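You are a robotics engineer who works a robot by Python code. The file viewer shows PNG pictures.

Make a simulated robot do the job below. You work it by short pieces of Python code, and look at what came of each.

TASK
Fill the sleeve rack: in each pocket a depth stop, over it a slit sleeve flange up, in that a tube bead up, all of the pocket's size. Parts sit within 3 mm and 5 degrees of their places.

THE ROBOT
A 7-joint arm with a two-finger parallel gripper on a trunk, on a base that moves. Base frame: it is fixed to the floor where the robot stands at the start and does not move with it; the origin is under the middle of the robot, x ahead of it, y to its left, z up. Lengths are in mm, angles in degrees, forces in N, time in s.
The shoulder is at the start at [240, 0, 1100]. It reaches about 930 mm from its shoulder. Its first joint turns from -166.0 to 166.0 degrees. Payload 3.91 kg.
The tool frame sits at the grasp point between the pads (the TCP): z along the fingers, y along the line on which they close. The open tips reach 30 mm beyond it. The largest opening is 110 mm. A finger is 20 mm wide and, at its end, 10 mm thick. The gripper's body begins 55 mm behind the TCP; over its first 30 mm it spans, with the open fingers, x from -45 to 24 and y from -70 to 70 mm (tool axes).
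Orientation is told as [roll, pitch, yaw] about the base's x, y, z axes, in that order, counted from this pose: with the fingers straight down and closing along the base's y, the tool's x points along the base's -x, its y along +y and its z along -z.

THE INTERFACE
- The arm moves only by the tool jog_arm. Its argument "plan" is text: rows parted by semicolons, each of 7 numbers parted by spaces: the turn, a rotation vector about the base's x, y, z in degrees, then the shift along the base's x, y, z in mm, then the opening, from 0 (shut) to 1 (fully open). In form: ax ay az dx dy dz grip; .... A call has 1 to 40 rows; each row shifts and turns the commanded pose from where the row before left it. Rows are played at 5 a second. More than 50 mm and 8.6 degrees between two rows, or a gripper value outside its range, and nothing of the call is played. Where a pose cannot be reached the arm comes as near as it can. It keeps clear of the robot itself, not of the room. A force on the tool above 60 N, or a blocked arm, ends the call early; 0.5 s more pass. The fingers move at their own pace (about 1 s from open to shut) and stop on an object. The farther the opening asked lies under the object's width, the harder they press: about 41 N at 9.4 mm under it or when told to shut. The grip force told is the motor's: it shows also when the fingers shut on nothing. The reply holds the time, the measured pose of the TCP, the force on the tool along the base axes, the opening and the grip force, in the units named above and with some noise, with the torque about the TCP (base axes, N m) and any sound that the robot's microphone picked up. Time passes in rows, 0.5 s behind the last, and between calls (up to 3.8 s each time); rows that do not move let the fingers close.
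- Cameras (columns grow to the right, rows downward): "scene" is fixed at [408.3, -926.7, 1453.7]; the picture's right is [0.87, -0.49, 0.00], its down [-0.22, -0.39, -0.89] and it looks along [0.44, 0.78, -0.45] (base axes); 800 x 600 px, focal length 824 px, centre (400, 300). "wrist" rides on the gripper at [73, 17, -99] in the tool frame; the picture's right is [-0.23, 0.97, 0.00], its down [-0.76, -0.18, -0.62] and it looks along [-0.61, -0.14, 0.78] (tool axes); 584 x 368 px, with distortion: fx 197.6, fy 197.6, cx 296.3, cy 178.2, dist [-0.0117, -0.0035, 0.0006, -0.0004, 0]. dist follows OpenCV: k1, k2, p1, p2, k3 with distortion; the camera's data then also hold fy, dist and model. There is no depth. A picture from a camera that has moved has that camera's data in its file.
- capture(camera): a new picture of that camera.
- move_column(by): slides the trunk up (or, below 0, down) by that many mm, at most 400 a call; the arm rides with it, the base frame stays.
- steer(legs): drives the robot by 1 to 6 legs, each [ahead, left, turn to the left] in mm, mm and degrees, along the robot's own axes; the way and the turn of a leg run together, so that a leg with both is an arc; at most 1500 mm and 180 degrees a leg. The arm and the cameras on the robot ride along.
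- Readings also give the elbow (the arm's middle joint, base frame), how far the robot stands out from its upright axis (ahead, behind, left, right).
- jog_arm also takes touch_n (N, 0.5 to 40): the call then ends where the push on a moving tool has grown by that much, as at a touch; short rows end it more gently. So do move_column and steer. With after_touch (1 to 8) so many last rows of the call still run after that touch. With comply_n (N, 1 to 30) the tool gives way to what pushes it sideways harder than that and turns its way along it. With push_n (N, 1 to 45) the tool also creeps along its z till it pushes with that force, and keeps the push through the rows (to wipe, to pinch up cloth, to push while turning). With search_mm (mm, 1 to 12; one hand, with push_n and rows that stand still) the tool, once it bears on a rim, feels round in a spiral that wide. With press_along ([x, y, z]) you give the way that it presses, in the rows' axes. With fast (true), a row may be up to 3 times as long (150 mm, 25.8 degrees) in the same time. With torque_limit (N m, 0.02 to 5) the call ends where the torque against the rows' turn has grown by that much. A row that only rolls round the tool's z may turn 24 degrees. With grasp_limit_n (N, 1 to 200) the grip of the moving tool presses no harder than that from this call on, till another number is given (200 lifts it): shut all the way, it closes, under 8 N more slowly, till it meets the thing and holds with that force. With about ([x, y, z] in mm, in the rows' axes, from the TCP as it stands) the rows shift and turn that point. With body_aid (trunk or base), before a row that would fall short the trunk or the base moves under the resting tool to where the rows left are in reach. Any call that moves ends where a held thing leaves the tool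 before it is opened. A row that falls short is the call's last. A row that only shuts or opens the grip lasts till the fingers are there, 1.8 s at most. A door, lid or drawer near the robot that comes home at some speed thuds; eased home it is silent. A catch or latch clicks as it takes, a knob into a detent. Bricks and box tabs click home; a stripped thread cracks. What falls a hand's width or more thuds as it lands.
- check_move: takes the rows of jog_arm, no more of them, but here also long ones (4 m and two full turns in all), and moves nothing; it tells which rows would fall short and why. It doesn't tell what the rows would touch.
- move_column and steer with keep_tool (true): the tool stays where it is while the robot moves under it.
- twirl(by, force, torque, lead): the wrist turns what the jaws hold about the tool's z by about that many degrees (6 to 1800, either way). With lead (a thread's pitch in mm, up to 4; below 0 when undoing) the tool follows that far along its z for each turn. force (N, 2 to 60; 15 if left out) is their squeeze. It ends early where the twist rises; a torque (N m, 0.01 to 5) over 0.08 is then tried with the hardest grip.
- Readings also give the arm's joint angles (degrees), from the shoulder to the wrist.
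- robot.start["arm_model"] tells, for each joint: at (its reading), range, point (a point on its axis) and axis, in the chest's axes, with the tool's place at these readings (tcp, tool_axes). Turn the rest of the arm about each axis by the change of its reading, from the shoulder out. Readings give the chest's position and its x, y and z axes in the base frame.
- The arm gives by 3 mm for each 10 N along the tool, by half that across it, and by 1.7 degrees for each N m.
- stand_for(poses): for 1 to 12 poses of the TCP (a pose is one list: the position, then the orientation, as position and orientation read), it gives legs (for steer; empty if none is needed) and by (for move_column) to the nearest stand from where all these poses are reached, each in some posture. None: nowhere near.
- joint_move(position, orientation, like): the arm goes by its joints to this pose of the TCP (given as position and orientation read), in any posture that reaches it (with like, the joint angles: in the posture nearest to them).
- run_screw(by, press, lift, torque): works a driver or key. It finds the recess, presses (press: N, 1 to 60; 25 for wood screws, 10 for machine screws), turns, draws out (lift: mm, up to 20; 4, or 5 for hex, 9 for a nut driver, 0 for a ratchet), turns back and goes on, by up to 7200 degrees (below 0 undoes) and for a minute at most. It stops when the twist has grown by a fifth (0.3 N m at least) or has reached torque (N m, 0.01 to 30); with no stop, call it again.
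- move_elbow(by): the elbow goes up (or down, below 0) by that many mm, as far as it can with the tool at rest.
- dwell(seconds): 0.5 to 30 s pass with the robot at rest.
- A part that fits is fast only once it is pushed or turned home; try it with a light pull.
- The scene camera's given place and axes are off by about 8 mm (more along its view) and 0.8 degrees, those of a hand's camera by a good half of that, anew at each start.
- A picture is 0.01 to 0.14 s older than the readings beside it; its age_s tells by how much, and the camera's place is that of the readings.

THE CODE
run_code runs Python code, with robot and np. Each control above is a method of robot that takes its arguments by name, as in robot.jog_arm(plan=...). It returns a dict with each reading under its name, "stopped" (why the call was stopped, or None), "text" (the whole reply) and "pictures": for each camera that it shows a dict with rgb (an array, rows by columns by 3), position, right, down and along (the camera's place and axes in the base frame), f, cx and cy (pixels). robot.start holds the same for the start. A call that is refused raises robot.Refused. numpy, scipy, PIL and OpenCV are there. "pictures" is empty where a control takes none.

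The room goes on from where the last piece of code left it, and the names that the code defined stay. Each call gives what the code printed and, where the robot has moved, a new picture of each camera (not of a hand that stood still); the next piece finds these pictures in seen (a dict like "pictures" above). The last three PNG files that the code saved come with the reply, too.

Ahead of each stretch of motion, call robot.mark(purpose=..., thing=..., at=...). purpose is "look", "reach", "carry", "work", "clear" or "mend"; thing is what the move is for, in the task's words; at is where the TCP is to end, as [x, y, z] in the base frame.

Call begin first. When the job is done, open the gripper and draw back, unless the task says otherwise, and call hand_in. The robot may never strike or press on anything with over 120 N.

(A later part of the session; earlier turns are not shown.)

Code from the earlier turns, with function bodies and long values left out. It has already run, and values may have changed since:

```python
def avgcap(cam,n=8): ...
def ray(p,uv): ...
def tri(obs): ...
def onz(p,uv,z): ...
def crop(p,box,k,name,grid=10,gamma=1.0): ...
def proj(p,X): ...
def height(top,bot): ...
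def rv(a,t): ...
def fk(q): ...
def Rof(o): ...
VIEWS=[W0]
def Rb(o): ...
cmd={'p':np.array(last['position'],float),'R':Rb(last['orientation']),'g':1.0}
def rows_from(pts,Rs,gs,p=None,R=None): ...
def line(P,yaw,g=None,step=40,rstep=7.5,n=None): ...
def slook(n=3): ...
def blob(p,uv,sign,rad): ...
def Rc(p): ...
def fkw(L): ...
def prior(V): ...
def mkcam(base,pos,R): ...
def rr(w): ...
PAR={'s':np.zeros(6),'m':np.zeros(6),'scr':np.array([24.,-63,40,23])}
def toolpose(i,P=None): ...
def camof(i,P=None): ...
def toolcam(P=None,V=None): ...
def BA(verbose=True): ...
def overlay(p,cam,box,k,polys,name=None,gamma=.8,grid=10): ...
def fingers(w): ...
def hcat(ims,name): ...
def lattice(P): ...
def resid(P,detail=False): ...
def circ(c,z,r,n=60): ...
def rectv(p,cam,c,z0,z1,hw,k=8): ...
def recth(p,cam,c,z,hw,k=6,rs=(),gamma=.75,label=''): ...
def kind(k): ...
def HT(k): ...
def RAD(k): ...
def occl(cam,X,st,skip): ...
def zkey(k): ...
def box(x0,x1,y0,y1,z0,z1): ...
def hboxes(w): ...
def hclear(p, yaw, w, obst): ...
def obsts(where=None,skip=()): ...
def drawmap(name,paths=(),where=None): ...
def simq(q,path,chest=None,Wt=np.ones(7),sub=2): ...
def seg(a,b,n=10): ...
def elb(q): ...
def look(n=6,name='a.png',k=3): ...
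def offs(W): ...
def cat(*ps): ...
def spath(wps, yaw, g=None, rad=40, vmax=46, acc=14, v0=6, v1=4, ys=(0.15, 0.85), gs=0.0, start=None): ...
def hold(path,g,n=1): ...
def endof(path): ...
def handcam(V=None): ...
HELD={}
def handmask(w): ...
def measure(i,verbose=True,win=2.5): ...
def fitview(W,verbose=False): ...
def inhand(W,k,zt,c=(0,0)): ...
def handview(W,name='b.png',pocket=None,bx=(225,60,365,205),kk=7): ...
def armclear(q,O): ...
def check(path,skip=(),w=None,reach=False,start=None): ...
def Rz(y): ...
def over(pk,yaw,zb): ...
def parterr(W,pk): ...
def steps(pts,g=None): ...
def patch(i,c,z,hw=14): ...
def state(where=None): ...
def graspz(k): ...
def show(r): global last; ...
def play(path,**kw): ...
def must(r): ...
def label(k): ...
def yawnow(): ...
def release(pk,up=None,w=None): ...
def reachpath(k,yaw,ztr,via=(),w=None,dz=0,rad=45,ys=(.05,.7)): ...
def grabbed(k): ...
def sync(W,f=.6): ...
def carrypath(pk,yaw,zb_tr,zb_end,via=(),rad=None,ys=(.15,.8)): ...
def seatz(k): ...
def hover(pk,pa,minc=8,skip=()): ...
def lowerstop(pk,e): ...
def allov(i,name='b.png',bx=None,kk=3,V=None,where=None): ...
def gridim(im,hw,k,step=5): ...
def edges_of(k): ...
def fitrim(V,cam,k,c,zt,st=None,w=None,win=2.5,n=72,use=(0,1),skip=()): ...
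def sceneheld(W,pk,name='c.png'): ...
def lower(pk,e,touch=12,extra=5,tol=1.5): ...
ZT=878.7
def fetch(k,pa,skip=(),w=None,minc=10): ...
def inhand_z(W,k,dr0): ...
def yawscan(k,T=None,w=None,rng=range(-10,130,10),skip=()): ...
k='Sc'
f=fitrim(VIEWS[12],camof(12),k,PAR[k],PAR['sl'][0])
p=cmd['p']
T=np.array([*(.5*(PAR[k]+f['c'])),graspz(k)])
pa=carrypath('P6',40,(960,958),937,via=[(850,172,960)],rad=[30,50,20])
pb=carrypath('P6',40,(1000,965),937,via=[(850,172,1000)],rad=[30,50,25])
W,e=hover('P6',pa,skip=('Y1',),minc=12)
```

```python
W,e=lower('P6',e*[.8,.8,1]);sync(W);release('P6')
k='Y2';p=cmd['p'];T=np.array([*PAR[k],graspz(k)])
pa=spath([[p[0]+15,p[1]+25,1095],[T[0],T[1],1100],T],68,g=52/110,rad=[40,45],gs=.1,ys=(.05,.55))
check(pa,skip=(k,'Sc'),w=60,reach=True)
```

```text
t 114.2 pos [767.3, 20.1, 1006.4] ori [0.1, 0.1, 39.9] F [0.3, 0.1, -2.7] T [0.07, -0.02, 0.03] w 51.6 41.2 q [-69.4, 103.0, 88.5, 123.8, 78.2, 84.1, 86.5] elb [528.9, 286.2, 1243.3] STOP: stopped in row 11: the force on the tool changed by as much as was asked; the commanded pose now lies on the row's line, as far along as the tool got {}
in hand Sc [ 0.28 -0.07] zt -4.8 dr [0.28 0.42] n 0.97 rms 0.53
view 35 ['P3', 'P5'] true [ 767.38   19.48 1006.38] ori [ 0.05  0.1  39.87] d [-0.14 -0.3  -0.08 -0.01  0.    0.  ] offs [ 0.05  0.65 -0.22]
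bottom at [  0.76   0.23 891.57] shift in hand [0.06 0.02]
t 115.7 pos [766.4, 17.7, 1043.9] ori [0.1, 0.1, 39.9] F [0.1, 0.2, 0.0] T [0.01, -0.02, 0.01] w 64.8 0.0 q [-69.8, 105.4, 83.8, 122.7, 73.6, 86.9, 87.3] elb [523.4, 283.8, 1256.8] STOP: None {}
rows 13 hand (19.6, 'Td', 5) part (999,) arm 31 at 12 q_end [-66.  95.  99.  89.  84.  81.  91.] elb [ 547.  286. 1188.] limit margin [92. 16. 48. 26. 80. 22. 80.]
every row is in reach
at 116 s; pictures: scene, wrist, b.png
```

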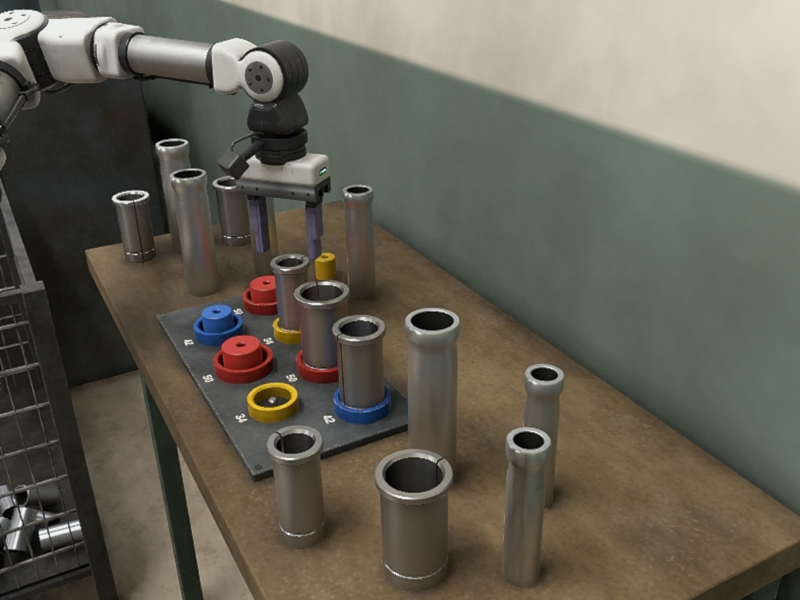

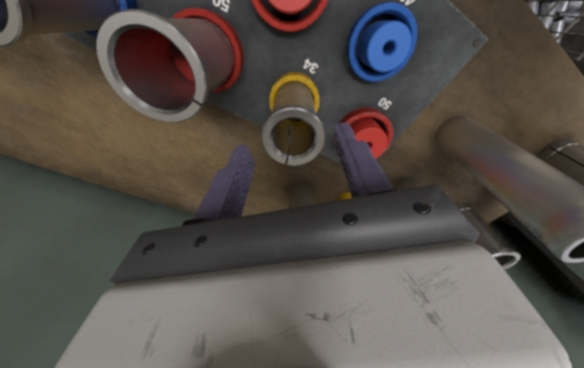

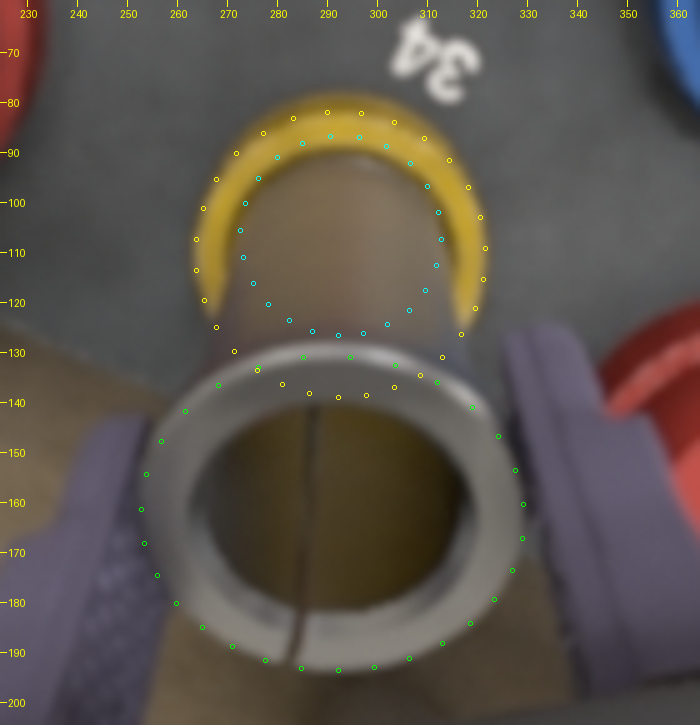

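```python
W=fetch(k,pa,skip=('Sc',),w=60)
o=yawscan('P1',T=over('P1',50,890),w=48)
pa=carrypath('P1',55,(1045,1025),921,via=[(815,125,1045)],rad=[40,70,50])
W,e=hover('P1',pa,skip=('P1',),minc=12);lowerstop('P1',e*[.8,.8,1])
```

```text
rows 14 hand (19.6, 'Td', 5) part (999,) arm 31 at 13 q_end [-66.  95.  99.  89.  84.  81.  91.] elb [ 547.  286. 1188.] limit margin [92. 16. 48. 26. 80. 22. 80.]
every row is in reach
t 119.4 pos [893.1, 188.9, 930.6] ori [0.2, 0.0, 67.9] F [0.7, 0.1, 0.0] T [0.0, -0.03, 0.02] w 31.5 40.8 q [-66.0, 95.0, 98.6, 88.5, 84.7, 81.7, 90.7] elb [548.6, 288.7, 1186.9] STOP: None {}
in hand Y2 [-0.09  0.02] zt -16.8 dr [-0.07  0.17] n 1.00 rms 0.45
view 36 [] true [893.07 188.82 931.31] ori [ 0.2   0.   67.88] d [0. 0. 0. 0. 0. 0.] offs [ 1.03 -0.64 -0.39]
in hand Y2 [-0.09  0.02] zt -16.8 dr [-0.07  0.17] n 1.00 rms 0.45
P1 [(-10, 22), (0, 21), (10, 22), (20, 21), (30, 16), (40, 15), (50, 18), (60, 19), (70, 17), (80, 15), (90, 12), (100, 11), (110, 14), (120, 15)]
rows 19 hand (21.0, 'Td', 0) part (30.0, 'Sg', 12) arm 40 at 0 q_end [-49. 112.  95. 139.  79.  71.  38.] elb [ 617.  203. 1292.] limit margin [90.  8. 49.  8. 80. 21. 79.]
every row is in reach
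t 123.7 pos [670.5, -136.9, 972.9] ori [0.1, 0.3, 55.2] F [-0.3, 0.5, -0.7] T [-0.02, 0.01, 0.01] w 31.5 41.3 q [-49.4, 104.0, 91.9, 139.1, 81.8, 78.0, 36.7] elb [625.1, 217.1, 1246.4] STOP: None {}
in hand Y2 [-0.15 -0.17] zt -16.8 dr [-0.25  0.18] n 0.97 rms 0.37
view 37 ['P1', 'P4'] true [ 670.64 -137.29  972.56] ori [ 0.09  0.34 55.11] d [ 0.   -0.34 -0.05 -0.01 -0.   -0.  ] offs [-1.13 -1.1  -1.26]
err [ -1.26  -1.46 919.74]
t 125.9 pos [672.6, -135.1, 943.2] ori [-0.1, 0.3, 55.0] F [-0.2, -2.5, 1.6] T [-0.08, 0.02, 0.01] w 31.5 40.7 q [-48.8, 102.2, 97.0, 139.0, 87.0, 75.9, 36.2] elb [627.4, 216.0, 1229.3] STOP: stopped in row 7: the force on the tool changed by as much as was asked; the commanded pose now lies on the row's line, as far along as the tool got {}
view 38 ['P4'] true [ 672.53 -135.06  943.24] ori [-0.1   0.32 55.01] d [-0.05 -0.04 -0.05  0.    0.   -0.  ] offs [-0.25 -0.04 -0.14]
seated at [  0.79   0.67 890.42]
at 126 s; pictures: scene, wrist, c.png, a.png, b.png
```

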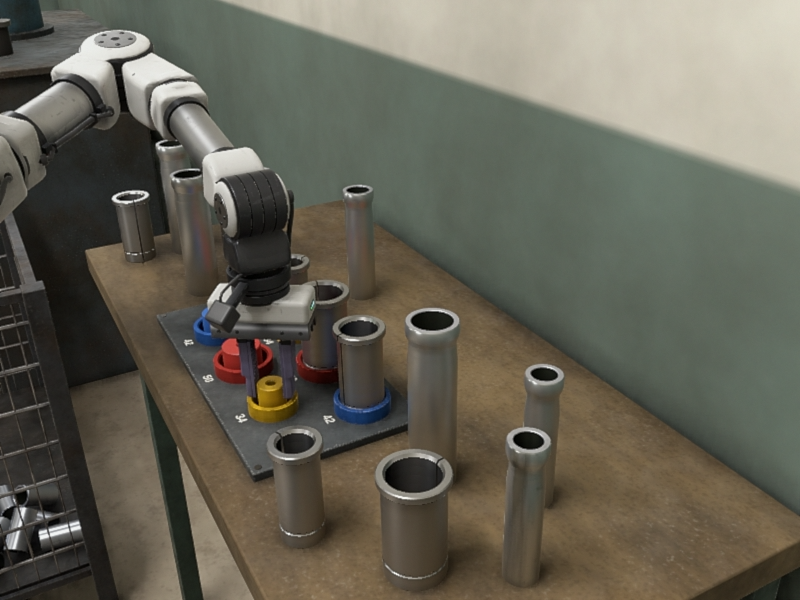

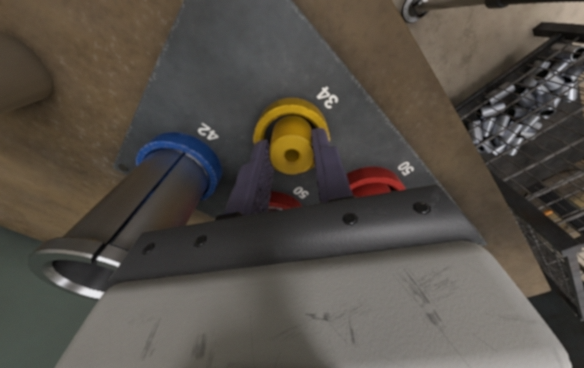

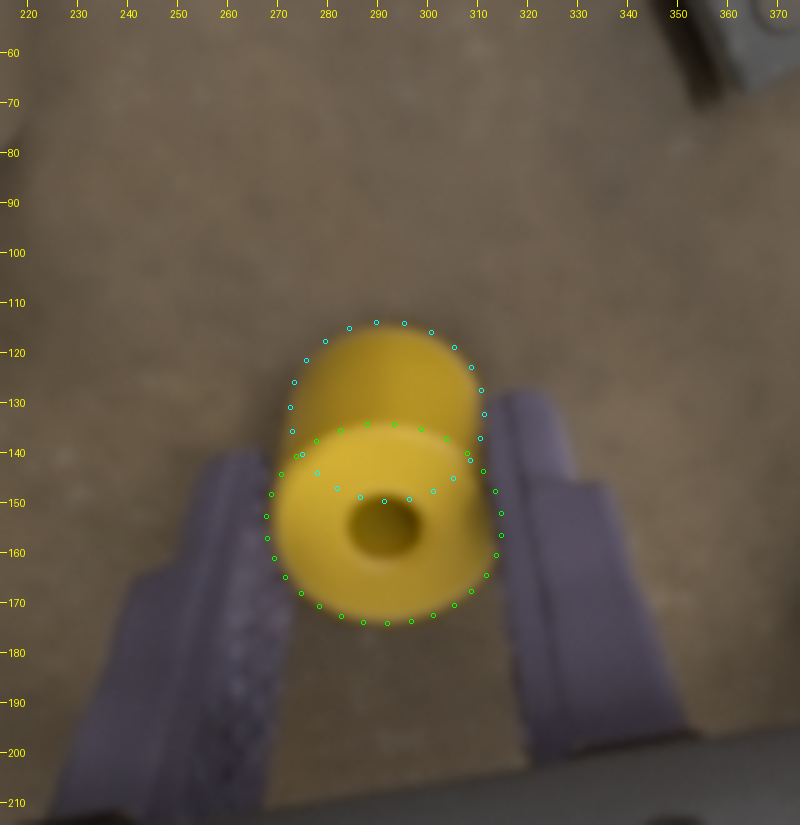

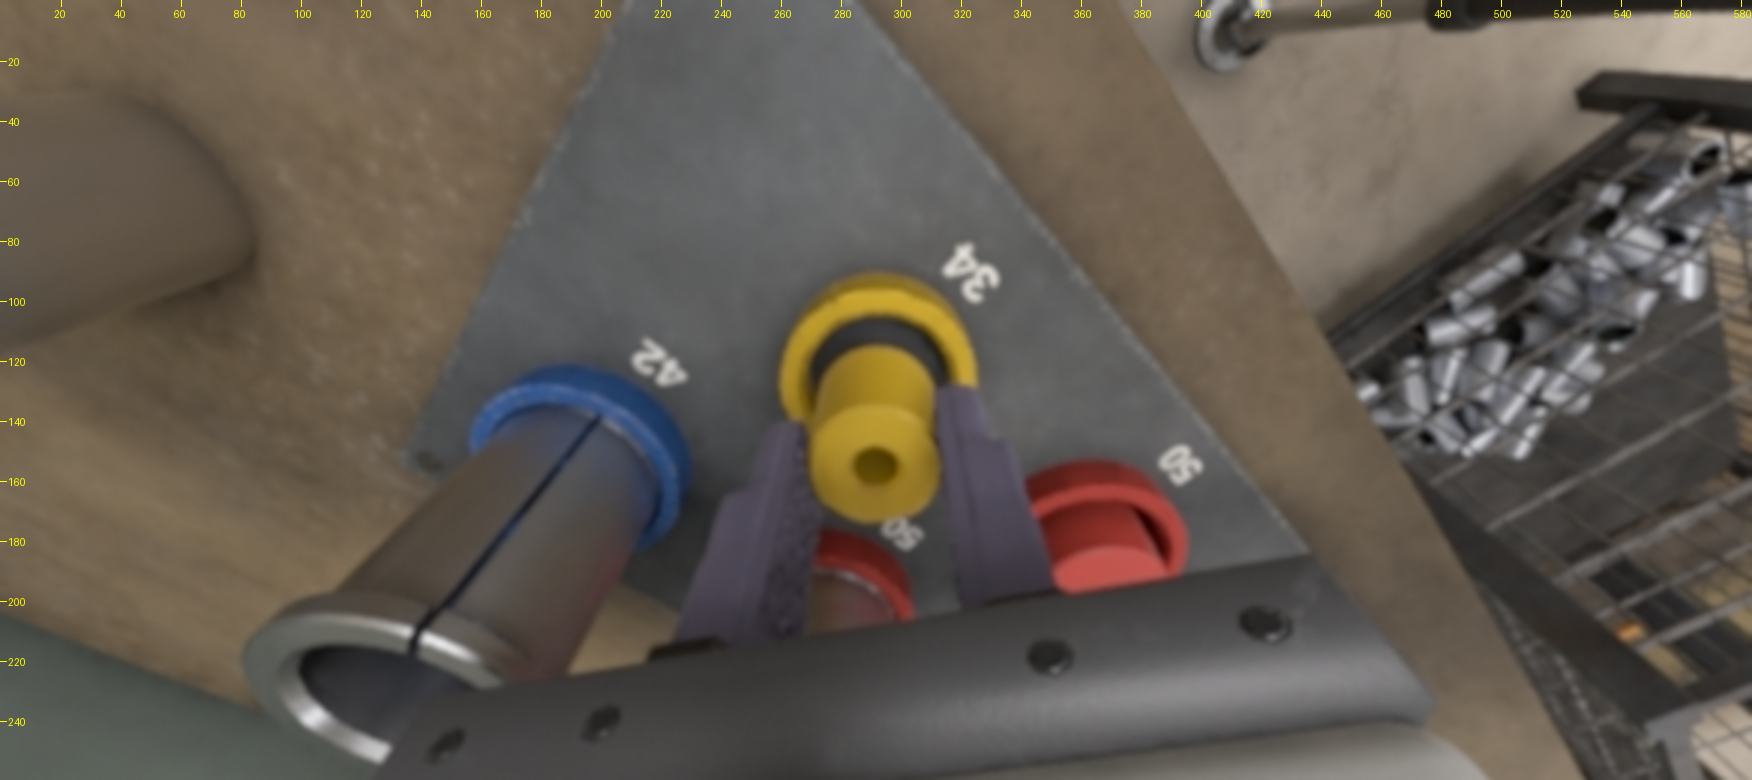

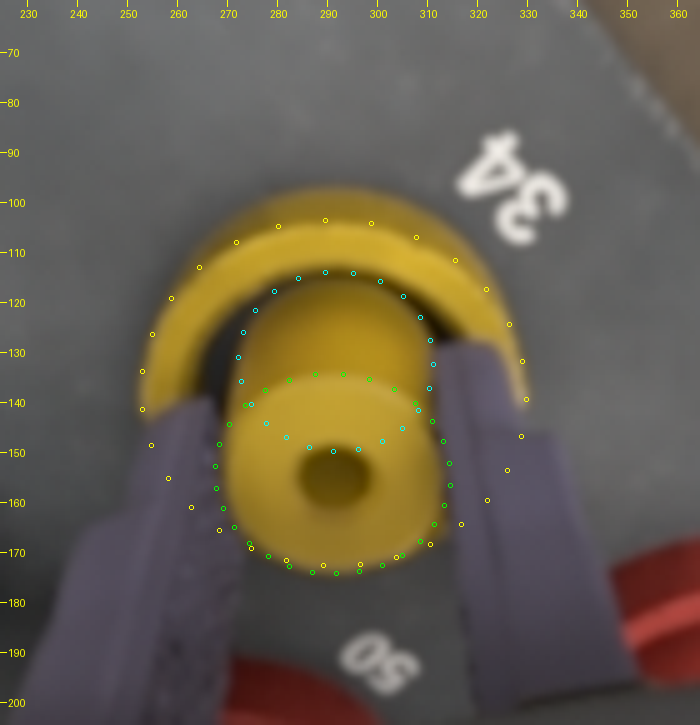

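```python
release('P1')
k='Se';p=cmd['p'];T=np.array([*PAR[k],graspz(k)])
pa=spath([[p[0]-3,p[1]-8,1020],[645,-245,1062],[T[0],T[1],1056],T],55,g=68/110,rad=[30,50,30],gs=.1)
W=fetch(k,pa,skip=('Y2',))
W,e=hover('P1',carrypath('P1',55,(940,962),937,rad=[40,22]),skip=('Y2',),minc=12);S=sceneheld(W,'P1','a.png')
```

```text
t 127.2 pos [672.7, -135.3, 969.3] ori [-0.1, 0.2, 55.0] F [-0.3, 0.2, 0.1] T [0.03, 0.02, -0.02] w 48.6 0.0 q [-50.0, 104.0, 92.4, 139.1, 82.4, 77.6, 37.4] elb [622.2, 217.2, 1244.8] STOP: None {}
rows 12 hand (24.7, 'Sd', 2) part (999,) arm 119 at 0 q_end [-11. 110.  94. 124.  75.  75.  15.] elb [ 712.    4. 1283.] limit margin [114.  10.  53.   8.  84.  33. 135.]
every row is in reach
t 131.0 pos [621.9, -335.7, 993.4] ori [0.0, 0.1, 55.0] F [-0.7, -0.2, 0.1] T [-0.03, 0.0, 0.02] w 51.9 41.3 q [-11.6, 103.1, 90.7, 124.6, 79.5, 81.9, 13.1] elb [722.1, 9.5, 1244.8] STOP: None {}
in hand Se [0.38 0.05] zt -4.4 dr [0.25 0.26] n 0.97 rms 0.57
view 39 ['Tf'] true [ 622.25 -336.14  993.6 ] ori [-0.02  0.12 54.97] d [-0.04 -0.81  0.06  0.01 -0.   -0.05] offs [ 0.16 -0.29 -1.1 ]
in hand Se [0.42 0.05] zt -4.5 dr [0.28 0.27] n 0.97 rms 0.57
rows 10 hand (44.1, 'Sf', 0) part (27.7, 'P1', 9) arm 98 at 9 q_end [-50. 100.  76. 137.  73.  92.  37.] elb [ 626.  221. 1232.] limit margin [114.  17.  58.  10.  86.  22. 135.]
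every row is in reach
t 133.4 pos [670.9, -134.3, 1051.1] ori [0.1, 0.3, 54.9] F [-0.3, 0.7, -4.8] T [0.01, 0.03, 0.0] w 51.9 41.4 q [-50.5, 99.9, 75.8, 136.8, 72.7, 92.2, 37.3] elb [622.0, 221.9, 1227.1] STOP: None {}
in hand Se [0.49 0.06] zt -4.5 dr [0.28 0.34] n 0.96 rms 0.60
view 40 ['P1', 'P4'] true [ 671.29 -133.85 1050.91] ori [ 0.08  0.25 55.  ] d [ 0.1  -0.03  0.03 -0.   -0.   -0.  ] offs [-0.22  2.78 -0.6 ]
err [ -0.59   2.53 936.39]
at 133 s; pictures: scene, wrist, c.png, b.png, a.png
```

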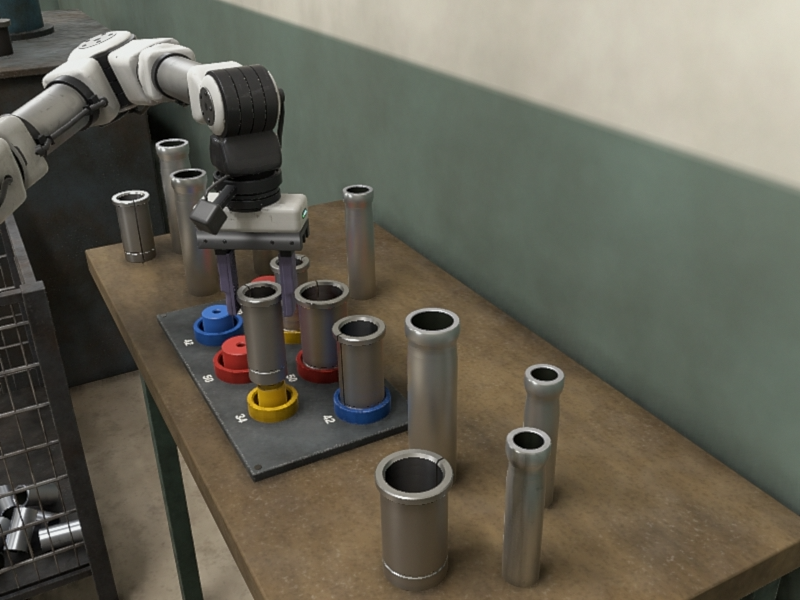

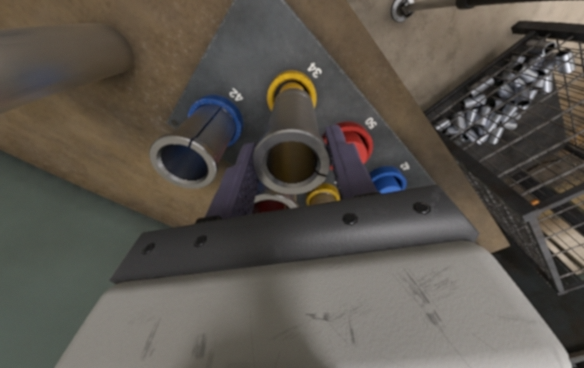

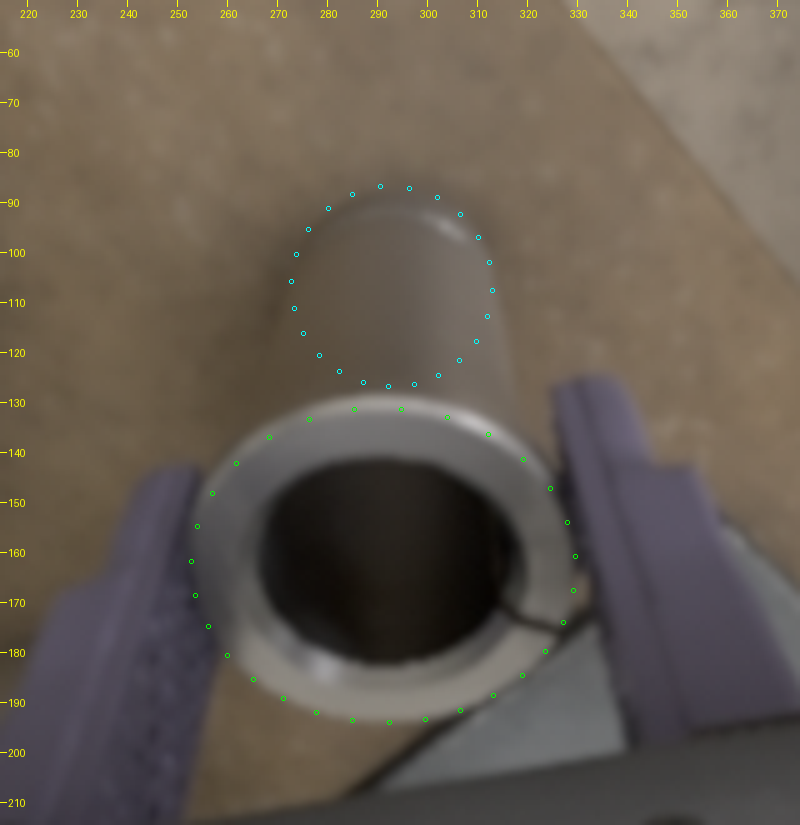

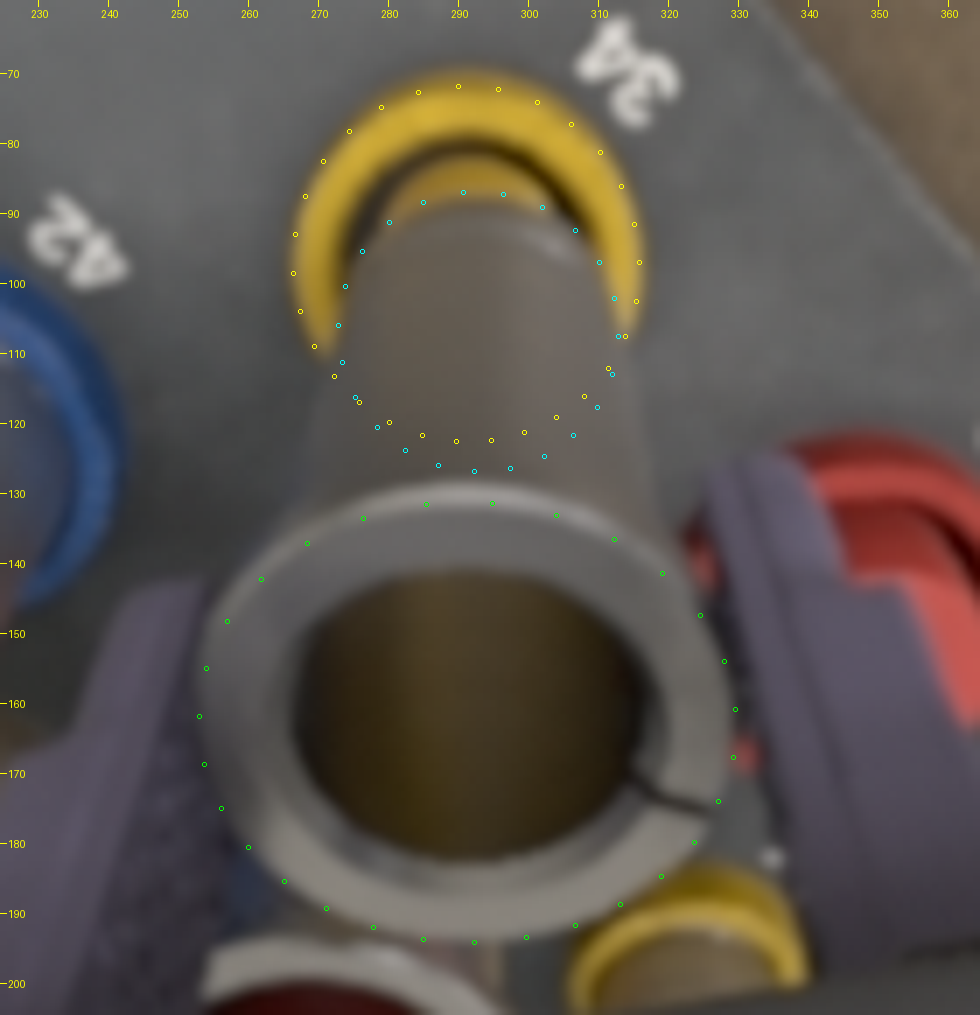

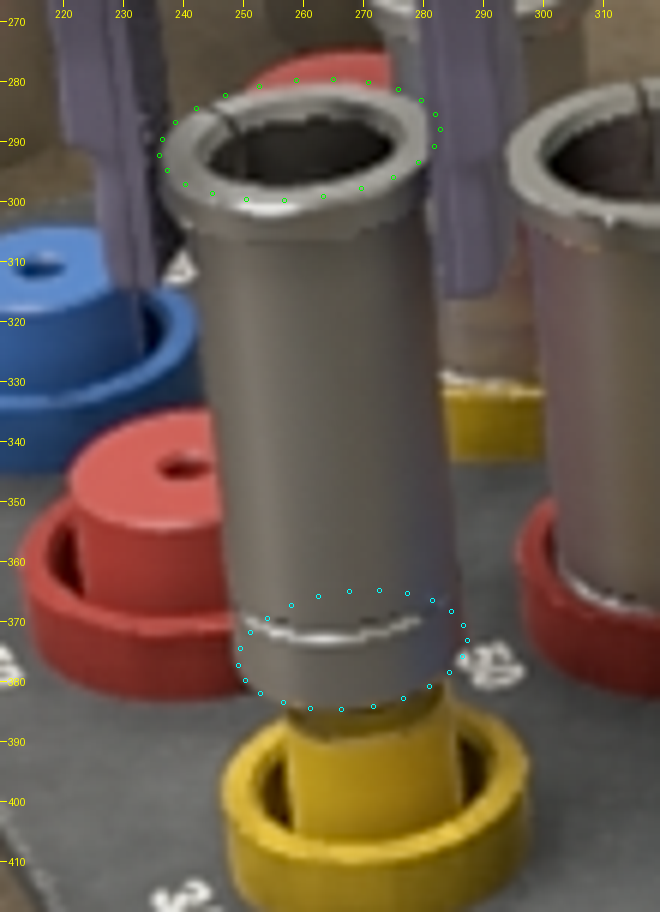

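```python
print(last['chest position'],last['chest axes'])
show(robot.dwell(seconds=.5));print(last['chest position'],last['chest axes'])
W=look(name=None);inhand(W,k,HELD['zt'],HELD['c']);fitview(W);e=parterr(W,'P1');print(e)
```

```text
[273.8, -28.4, 1160.6] [[1.0, 0.0058, -0.0003], [-0.0058, 1.0, 0.0], [0.0003, 0.0, 1.0]]
t 133.9 pos [670.7, -134.5, 1051.3] ori [0.1, 0.3, 54.9] F [0.4, -0.2, -4.0] T [0.01, 0.01, 0.02] w 51.9 41.0 q [-50.4, 100.0, 75.7, 136.8, 72.6, 92.2, 37.3] elb [622.0, 221.9, 1227.1] STOP: None {'mean force': [-0.02, -0.25, -4.94]}
[273.8, -28.4, 1160.6] [[1.0, 0.0058, -0.0003], [-0.0058, 1.0, 0.0001], [0.0003, -0.0001, 1.0]]
in hand Se [0.47 0.03] zt -4.5 dr [0.28 0.38] n 0.95 rms 0.59
view 41 ['P1', 'P4'] true [ 671.09 -134.19 1051.28] ori [ 0.07  0.23 54.95] d [ 0.1  -0.03  0.03 -0.   -0.   -0.  ] offs [-0.42  2.44 -0.23]
[ -0.76   2.17 936.77]
at 134 s; pictures: scene, wrist
```

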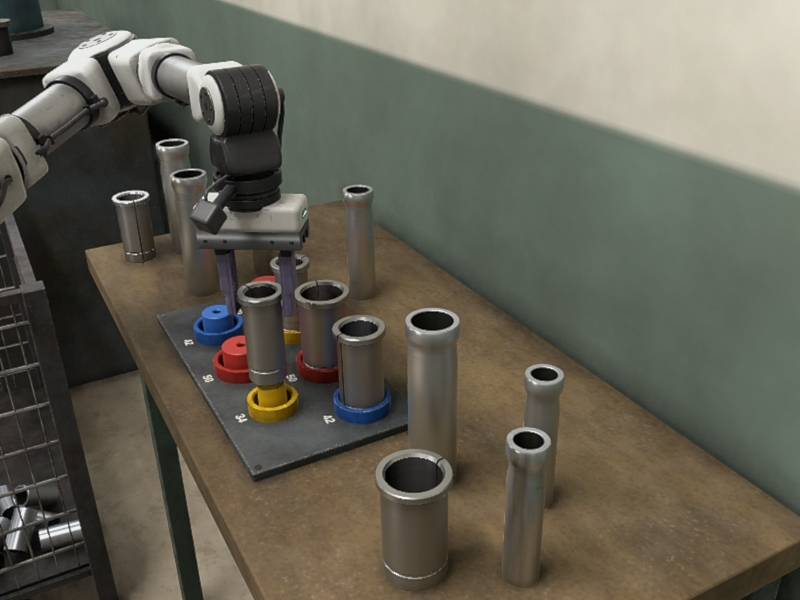

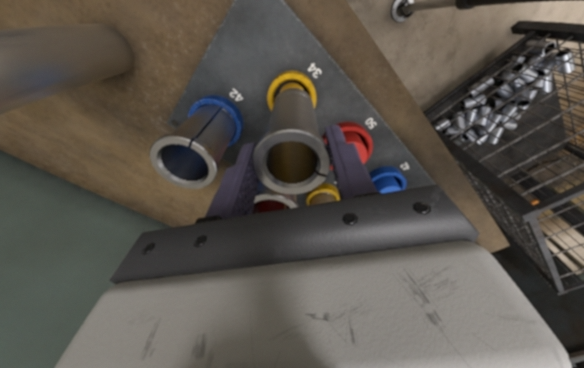

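```python
G=np.array([.62,.62,1])
W,e=lower('P1',e*G);sync(W);release('P1')
k='Sf';o=yawscan(k);p=cmd['p'];T=np.array([*PAR[k],graspz(k)])
pa=spath([[p[0]-4,p[1]-40,1060],[668,-340,1060],[T[0],T[1],1056],T],62,g=84/110,rad=[20,50,30],gs=.1)
W=fetch(k,pa,skip=('Se',))
pa=carrypath('P2',50,(1000,1022),937,via=[(672,-300,1024)],rad=[60,60,25]);check(pa,skip=('R3',),reach=True)
```

```text
t 137.0 pos [671.5, -137.2, 1006.4] ori [0.2, 0.0, 55.1] F [-2.3, 1.5, -2.3] T [0.11, 0.14, 0.03] w 51.9 40.1 q [-49.5, 97.5, 83.3, 138.1, 79.8, 89.0, 36.4] elb [629.7, 220.5, 1211.3] STOP: stopped in row 11: the force on the tool changed by as much as was asked; the commanded pose now lies on the row's line, as far along as the tool got {}
in hand Se [0.45 0.04] zt -4.5 dr [0.28 0.35] n 0.98 rms 0.58
view 42 [] true [ 672.06 -137.43 1005.82] ori [ 0.23  0.01 55.03] d [0. 0. 0. 0. 0. 0.] offs [ 0.09  0.54 -0.22]
bottom at [  0.2   -0.54 891.31] shift in hand [-0.02  0.01]
t 138.8 pos [671.9, -138.8, 1045.0] ori [0.2, 0.0, 55.1] F [-0.5, 0.2, 0.0] T [-0.02, 0.0, 0.05] w 64.7 0.0 q [-49.6, 100.0, 77.2, 136.7, 73.6, 91.5, 36.9] elb [628.0, 221.0, 1231.1] STOP: None {}
Sf [(-10, 37), (0, 37), (10, 34), (20, 29), (30, 25), (40, 21), (50, 21), (60, 21), (70, 21), (80, 26), (90, 29), (100, 34), (110, 42), (120, 42)]
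rows 13 hand (21.0, 'Tg', 9) part (999,) arm 89 at 12 q_end [  2. 102.  94. 100.  79.  84.  17.] elb [ 726.  -72. 1230.] limit margin [116.  18.  53.  11.  85.  24. 137.]
every row is in reach
t 142.7 pos [692.6, -430.8, 992.8] ori [0.2, 0.2, 62.2] F [-0.1, -0.2, 1.0] T [0.09, 0.1, -0.08] w 67.6 41.1 q [1.6, 101.6, 94.1, 100.3, 79.0, 83.8, 17.5] elb [725.9, -71.1, 1229.4] STOP: None {}
in hand Sf [-0.17  0.07] zt -4.4 dr [0.15 0.3 ] n 0.91 rms 0.52
view 43 [] true [ 692.74 -430.46  993.48] ori [ 0.19  0.22 62.07] d [0. 0. 0. 0. 0. 0.] offs [-0.37  0.33 -1.22]
in hand Sf [-0.17  0.07] zt -4.4 dr [0.15 0.3 ] n 0.91 rms 0.52
rows 18 hand (29.7, 'Tg', 0) part (21.1, 'Se', 12) arm 87 at 17 q_end [-67.  87.  70. 140.  76. 105.  56.] elb [ 545.  291. 1154.] limit margin [ 97.  13.  54.   7.  86.   6. 116.]
every row is in reach
at 143 s; pictures: scene, wrist, b.png, c.png
```

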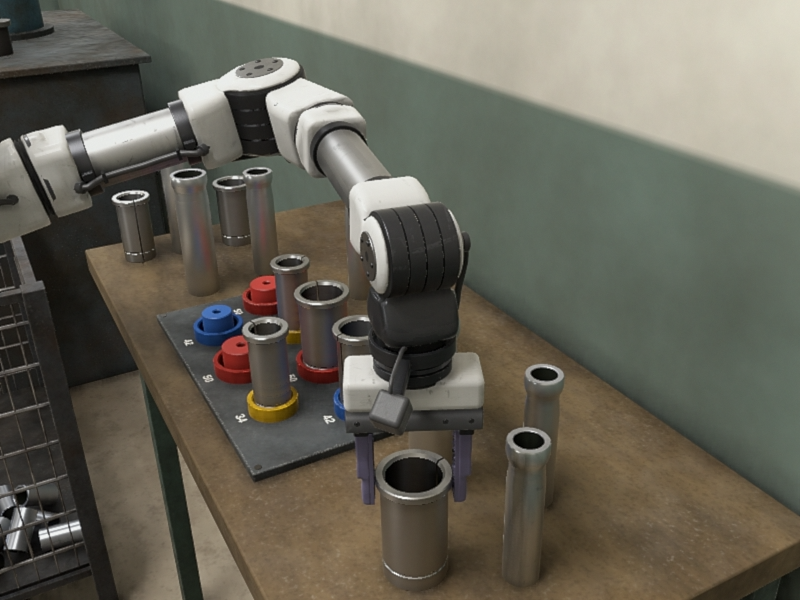

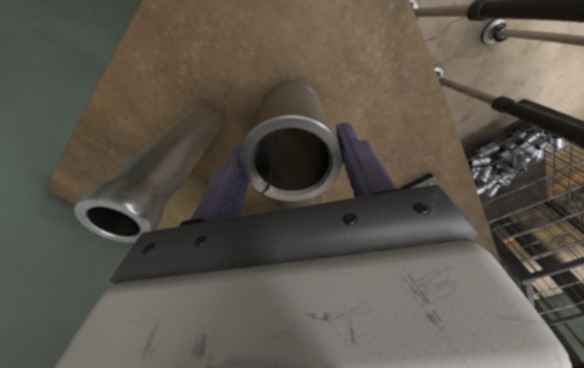

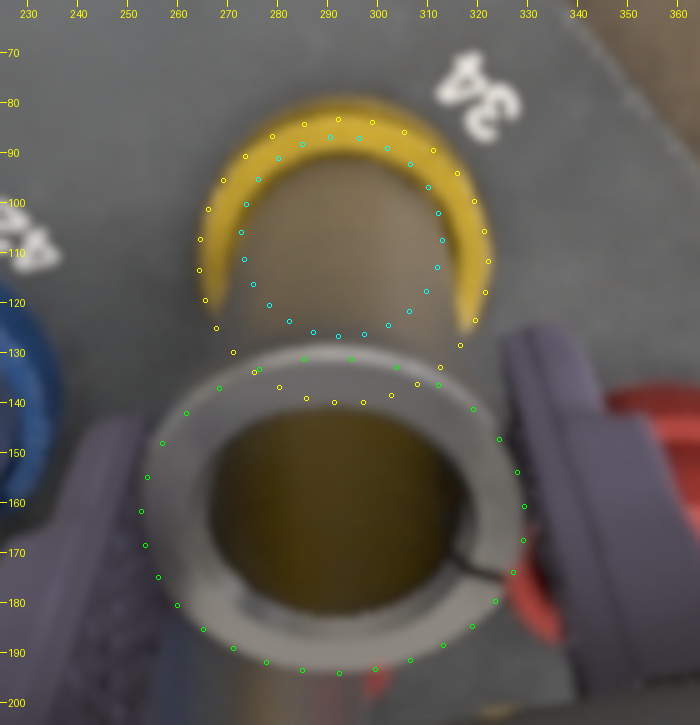

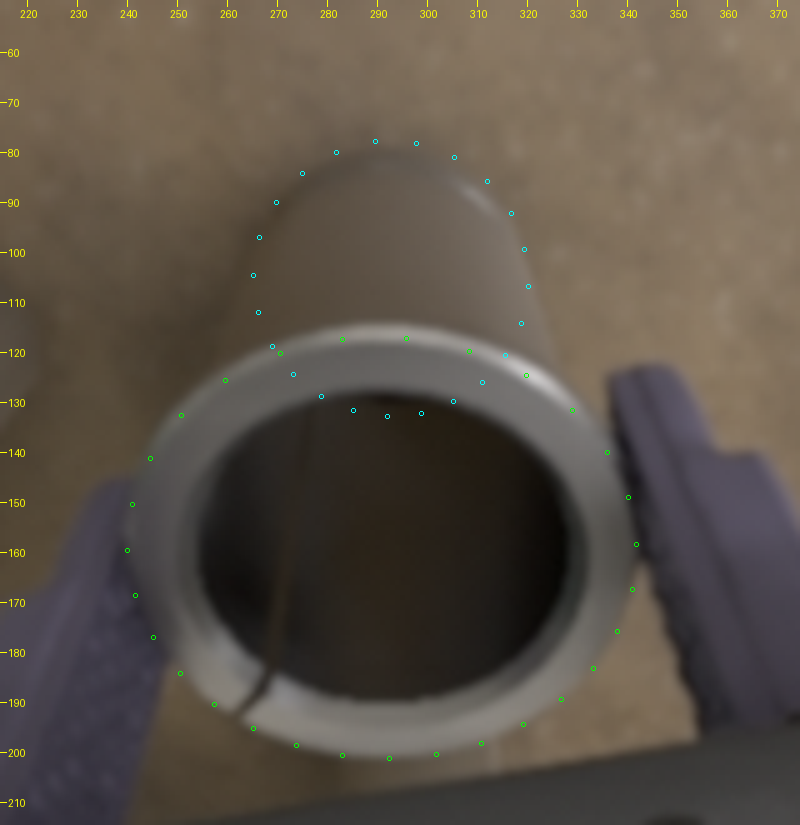

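```python
pa=carrypath('P2',50,(945,1024),937,via=[(672,-270,1024)],rad=[40,60,28])
W,e=hover('P2',pa,skip=('R3',),minc=12);S=sceneheld(W,'P2','a.png')
```

```text
rows 17 hand (29.0, 'Te', 5) part (22.8, 'Se', 8) arm 89 at 16 q_end [-67.  87.  70. 140.  76. 105.  56.] elb [ 544.  291. 1157.] limit margin [ 97.  14.  54.   7.  86.   7. 116.]
every row is in reach
t 146.6 pos [673.6, -29.9, 1051.1] ori [-0.1, 0.2, 49.9] F [1.4, -0.1, -7.2] T [-0.02, -0.02, 0.02] w 67.6 40.9 q [-70.7, 97.9, 74.2, 139.6, 72.7, 93.8, 59.9] elb [518.8, 294.2, 1218.2] STOP: None {}
in hand Sf [-0.08  0.06] zt -4.4 dr [0.21 0.44] n 0.94 rms 0.57
view 44 ['P2'] true [ 673.45  -29.85 1050.69] ori [-0.11  0.22 49.87] d [ 0.12 -0.04  0.02 -0.   -0.01  0.  ] offs [-0.42  1.37 -0.7 ]
err [ -0.47   0.96 936.3 ]
at 147 s; pictures: scene, wrist, b.png, a.png
```

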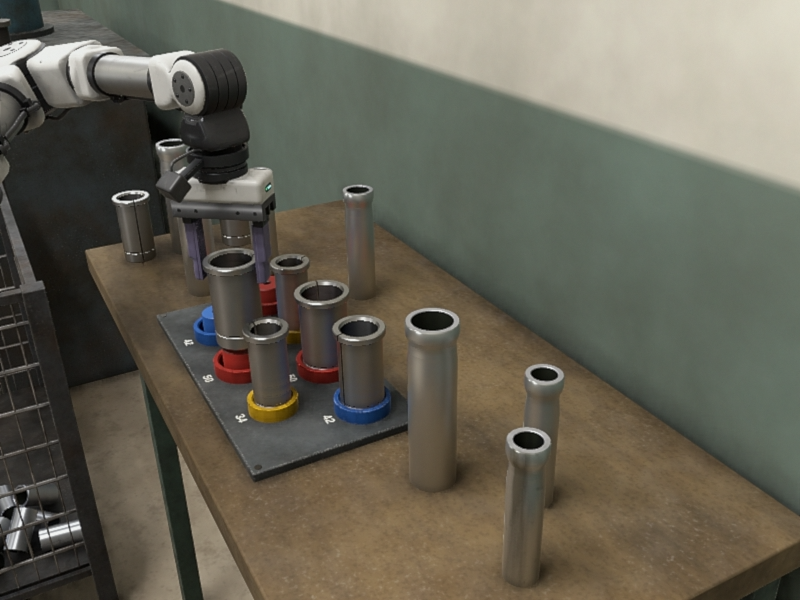

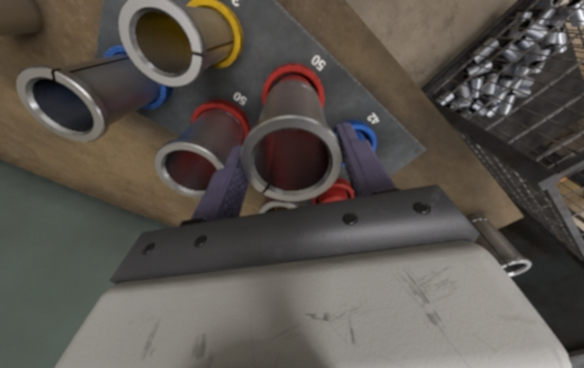

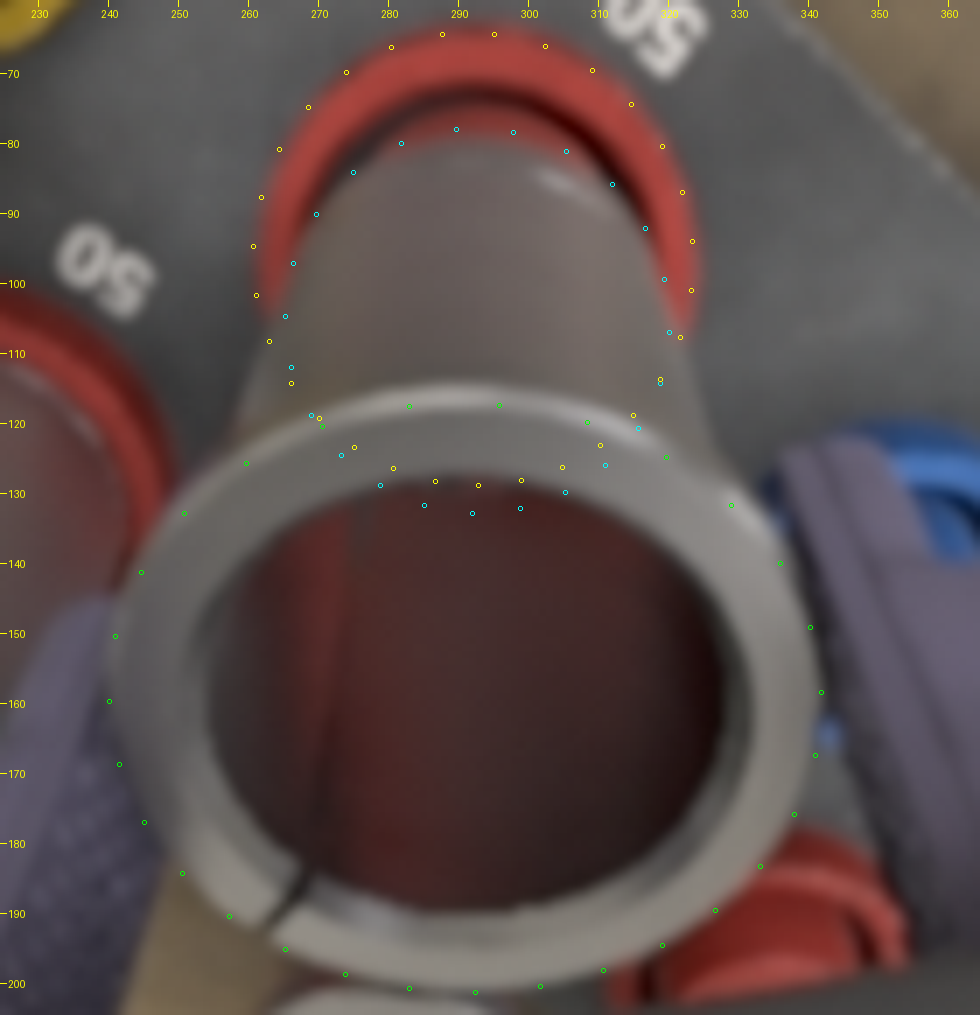

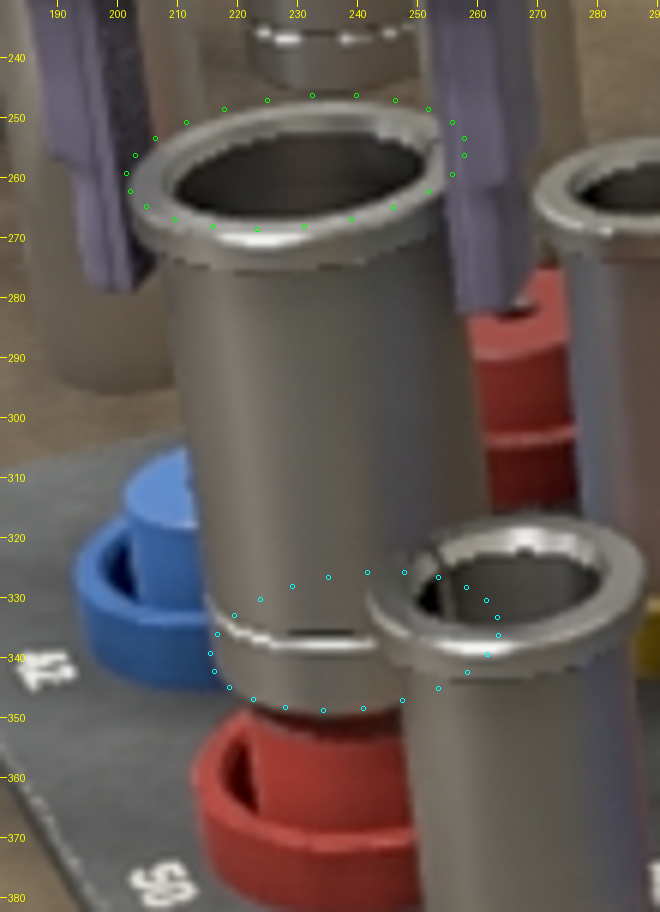

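```python
W,e=lower('P2',e*G);sync(W);release('P2')
ims=[]
for i in (20,22):
    pl=[(x,'lime') for n in('Ta','Tb','Sa') for x in circ(PAR[n],ZT+HT(n),RAD(n),16)]
    ims.append(overlay(VIEWS[i],camof(i),(484,210,584,335),7,pl))
    print(fitrim(VIEWS[i],camof(i),'Ta',PAR['Ta'],PAR['t50'][0]))
hcat(ims,'a.png')
```

```text
t 149.6 pos [674.0, -31.0, 1007.3] ori [0.0, 0.2, 49.9] F [-0.6, 0.7, -4.4] T [0.05, 0.07, -0.02] w 67.6 41.0 q [-70.5, 95.4, 81.8, 141.2, 80.1, 90.8, 59.2] elb [523.1, 299.5, 1198.9] STOP: stopped in row 11: the force on the tool changed by as much as was asked; the commanded pose now lies on the row's line, as far along as the tool got {}
in hand Sf [-0.11  0.03] zt -4.4 dr [0.14 0.43] n 0.94 rms 0.52
view 45 ['Sa'] true [ 673.64  -30.83 1006.39] ori [-0.02  0.17 49.92] d [ 0.1  -0.05 -0.18 -0.03 -0.   -0.01] offs [-0.53  0.99 -0.32]
bottom at [ -0.35   0.11 892.  ] shift in hand [-0.04 -0.03]
t 151.7 pos [673.7, -31.1, 1043.5] ori [0.0, 0.2, 49.9] F [0.1, 0.1, 0.0] T [-0.01, 0.01, 0.0] w 81.8 0.0 q [-70.4, 97.8, 75.4, 139.8, 73.6, 93.2, 59.6] elb [522.2, 295.0, 1219.2] STOP: None {}
{'c': array([732.41, 424.48]), 'dr': array([ 0.49, -0.94]), 'n': 0.8055555555555556, 'rms': np.float64(0.6171543261682783), 'sd': np.float64(0.5507219973546359)}
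{'c': array([732.18, 424.61]), 'dr': array([ 0.57, -1.01]), 'n': 0.9583333333333334, 'rms': np.float64(0.5635018699609243), 'sd': np.float64(0.4375636455176827)}
at 152 s; pictures: scene, wrist, b.png, a.png
```

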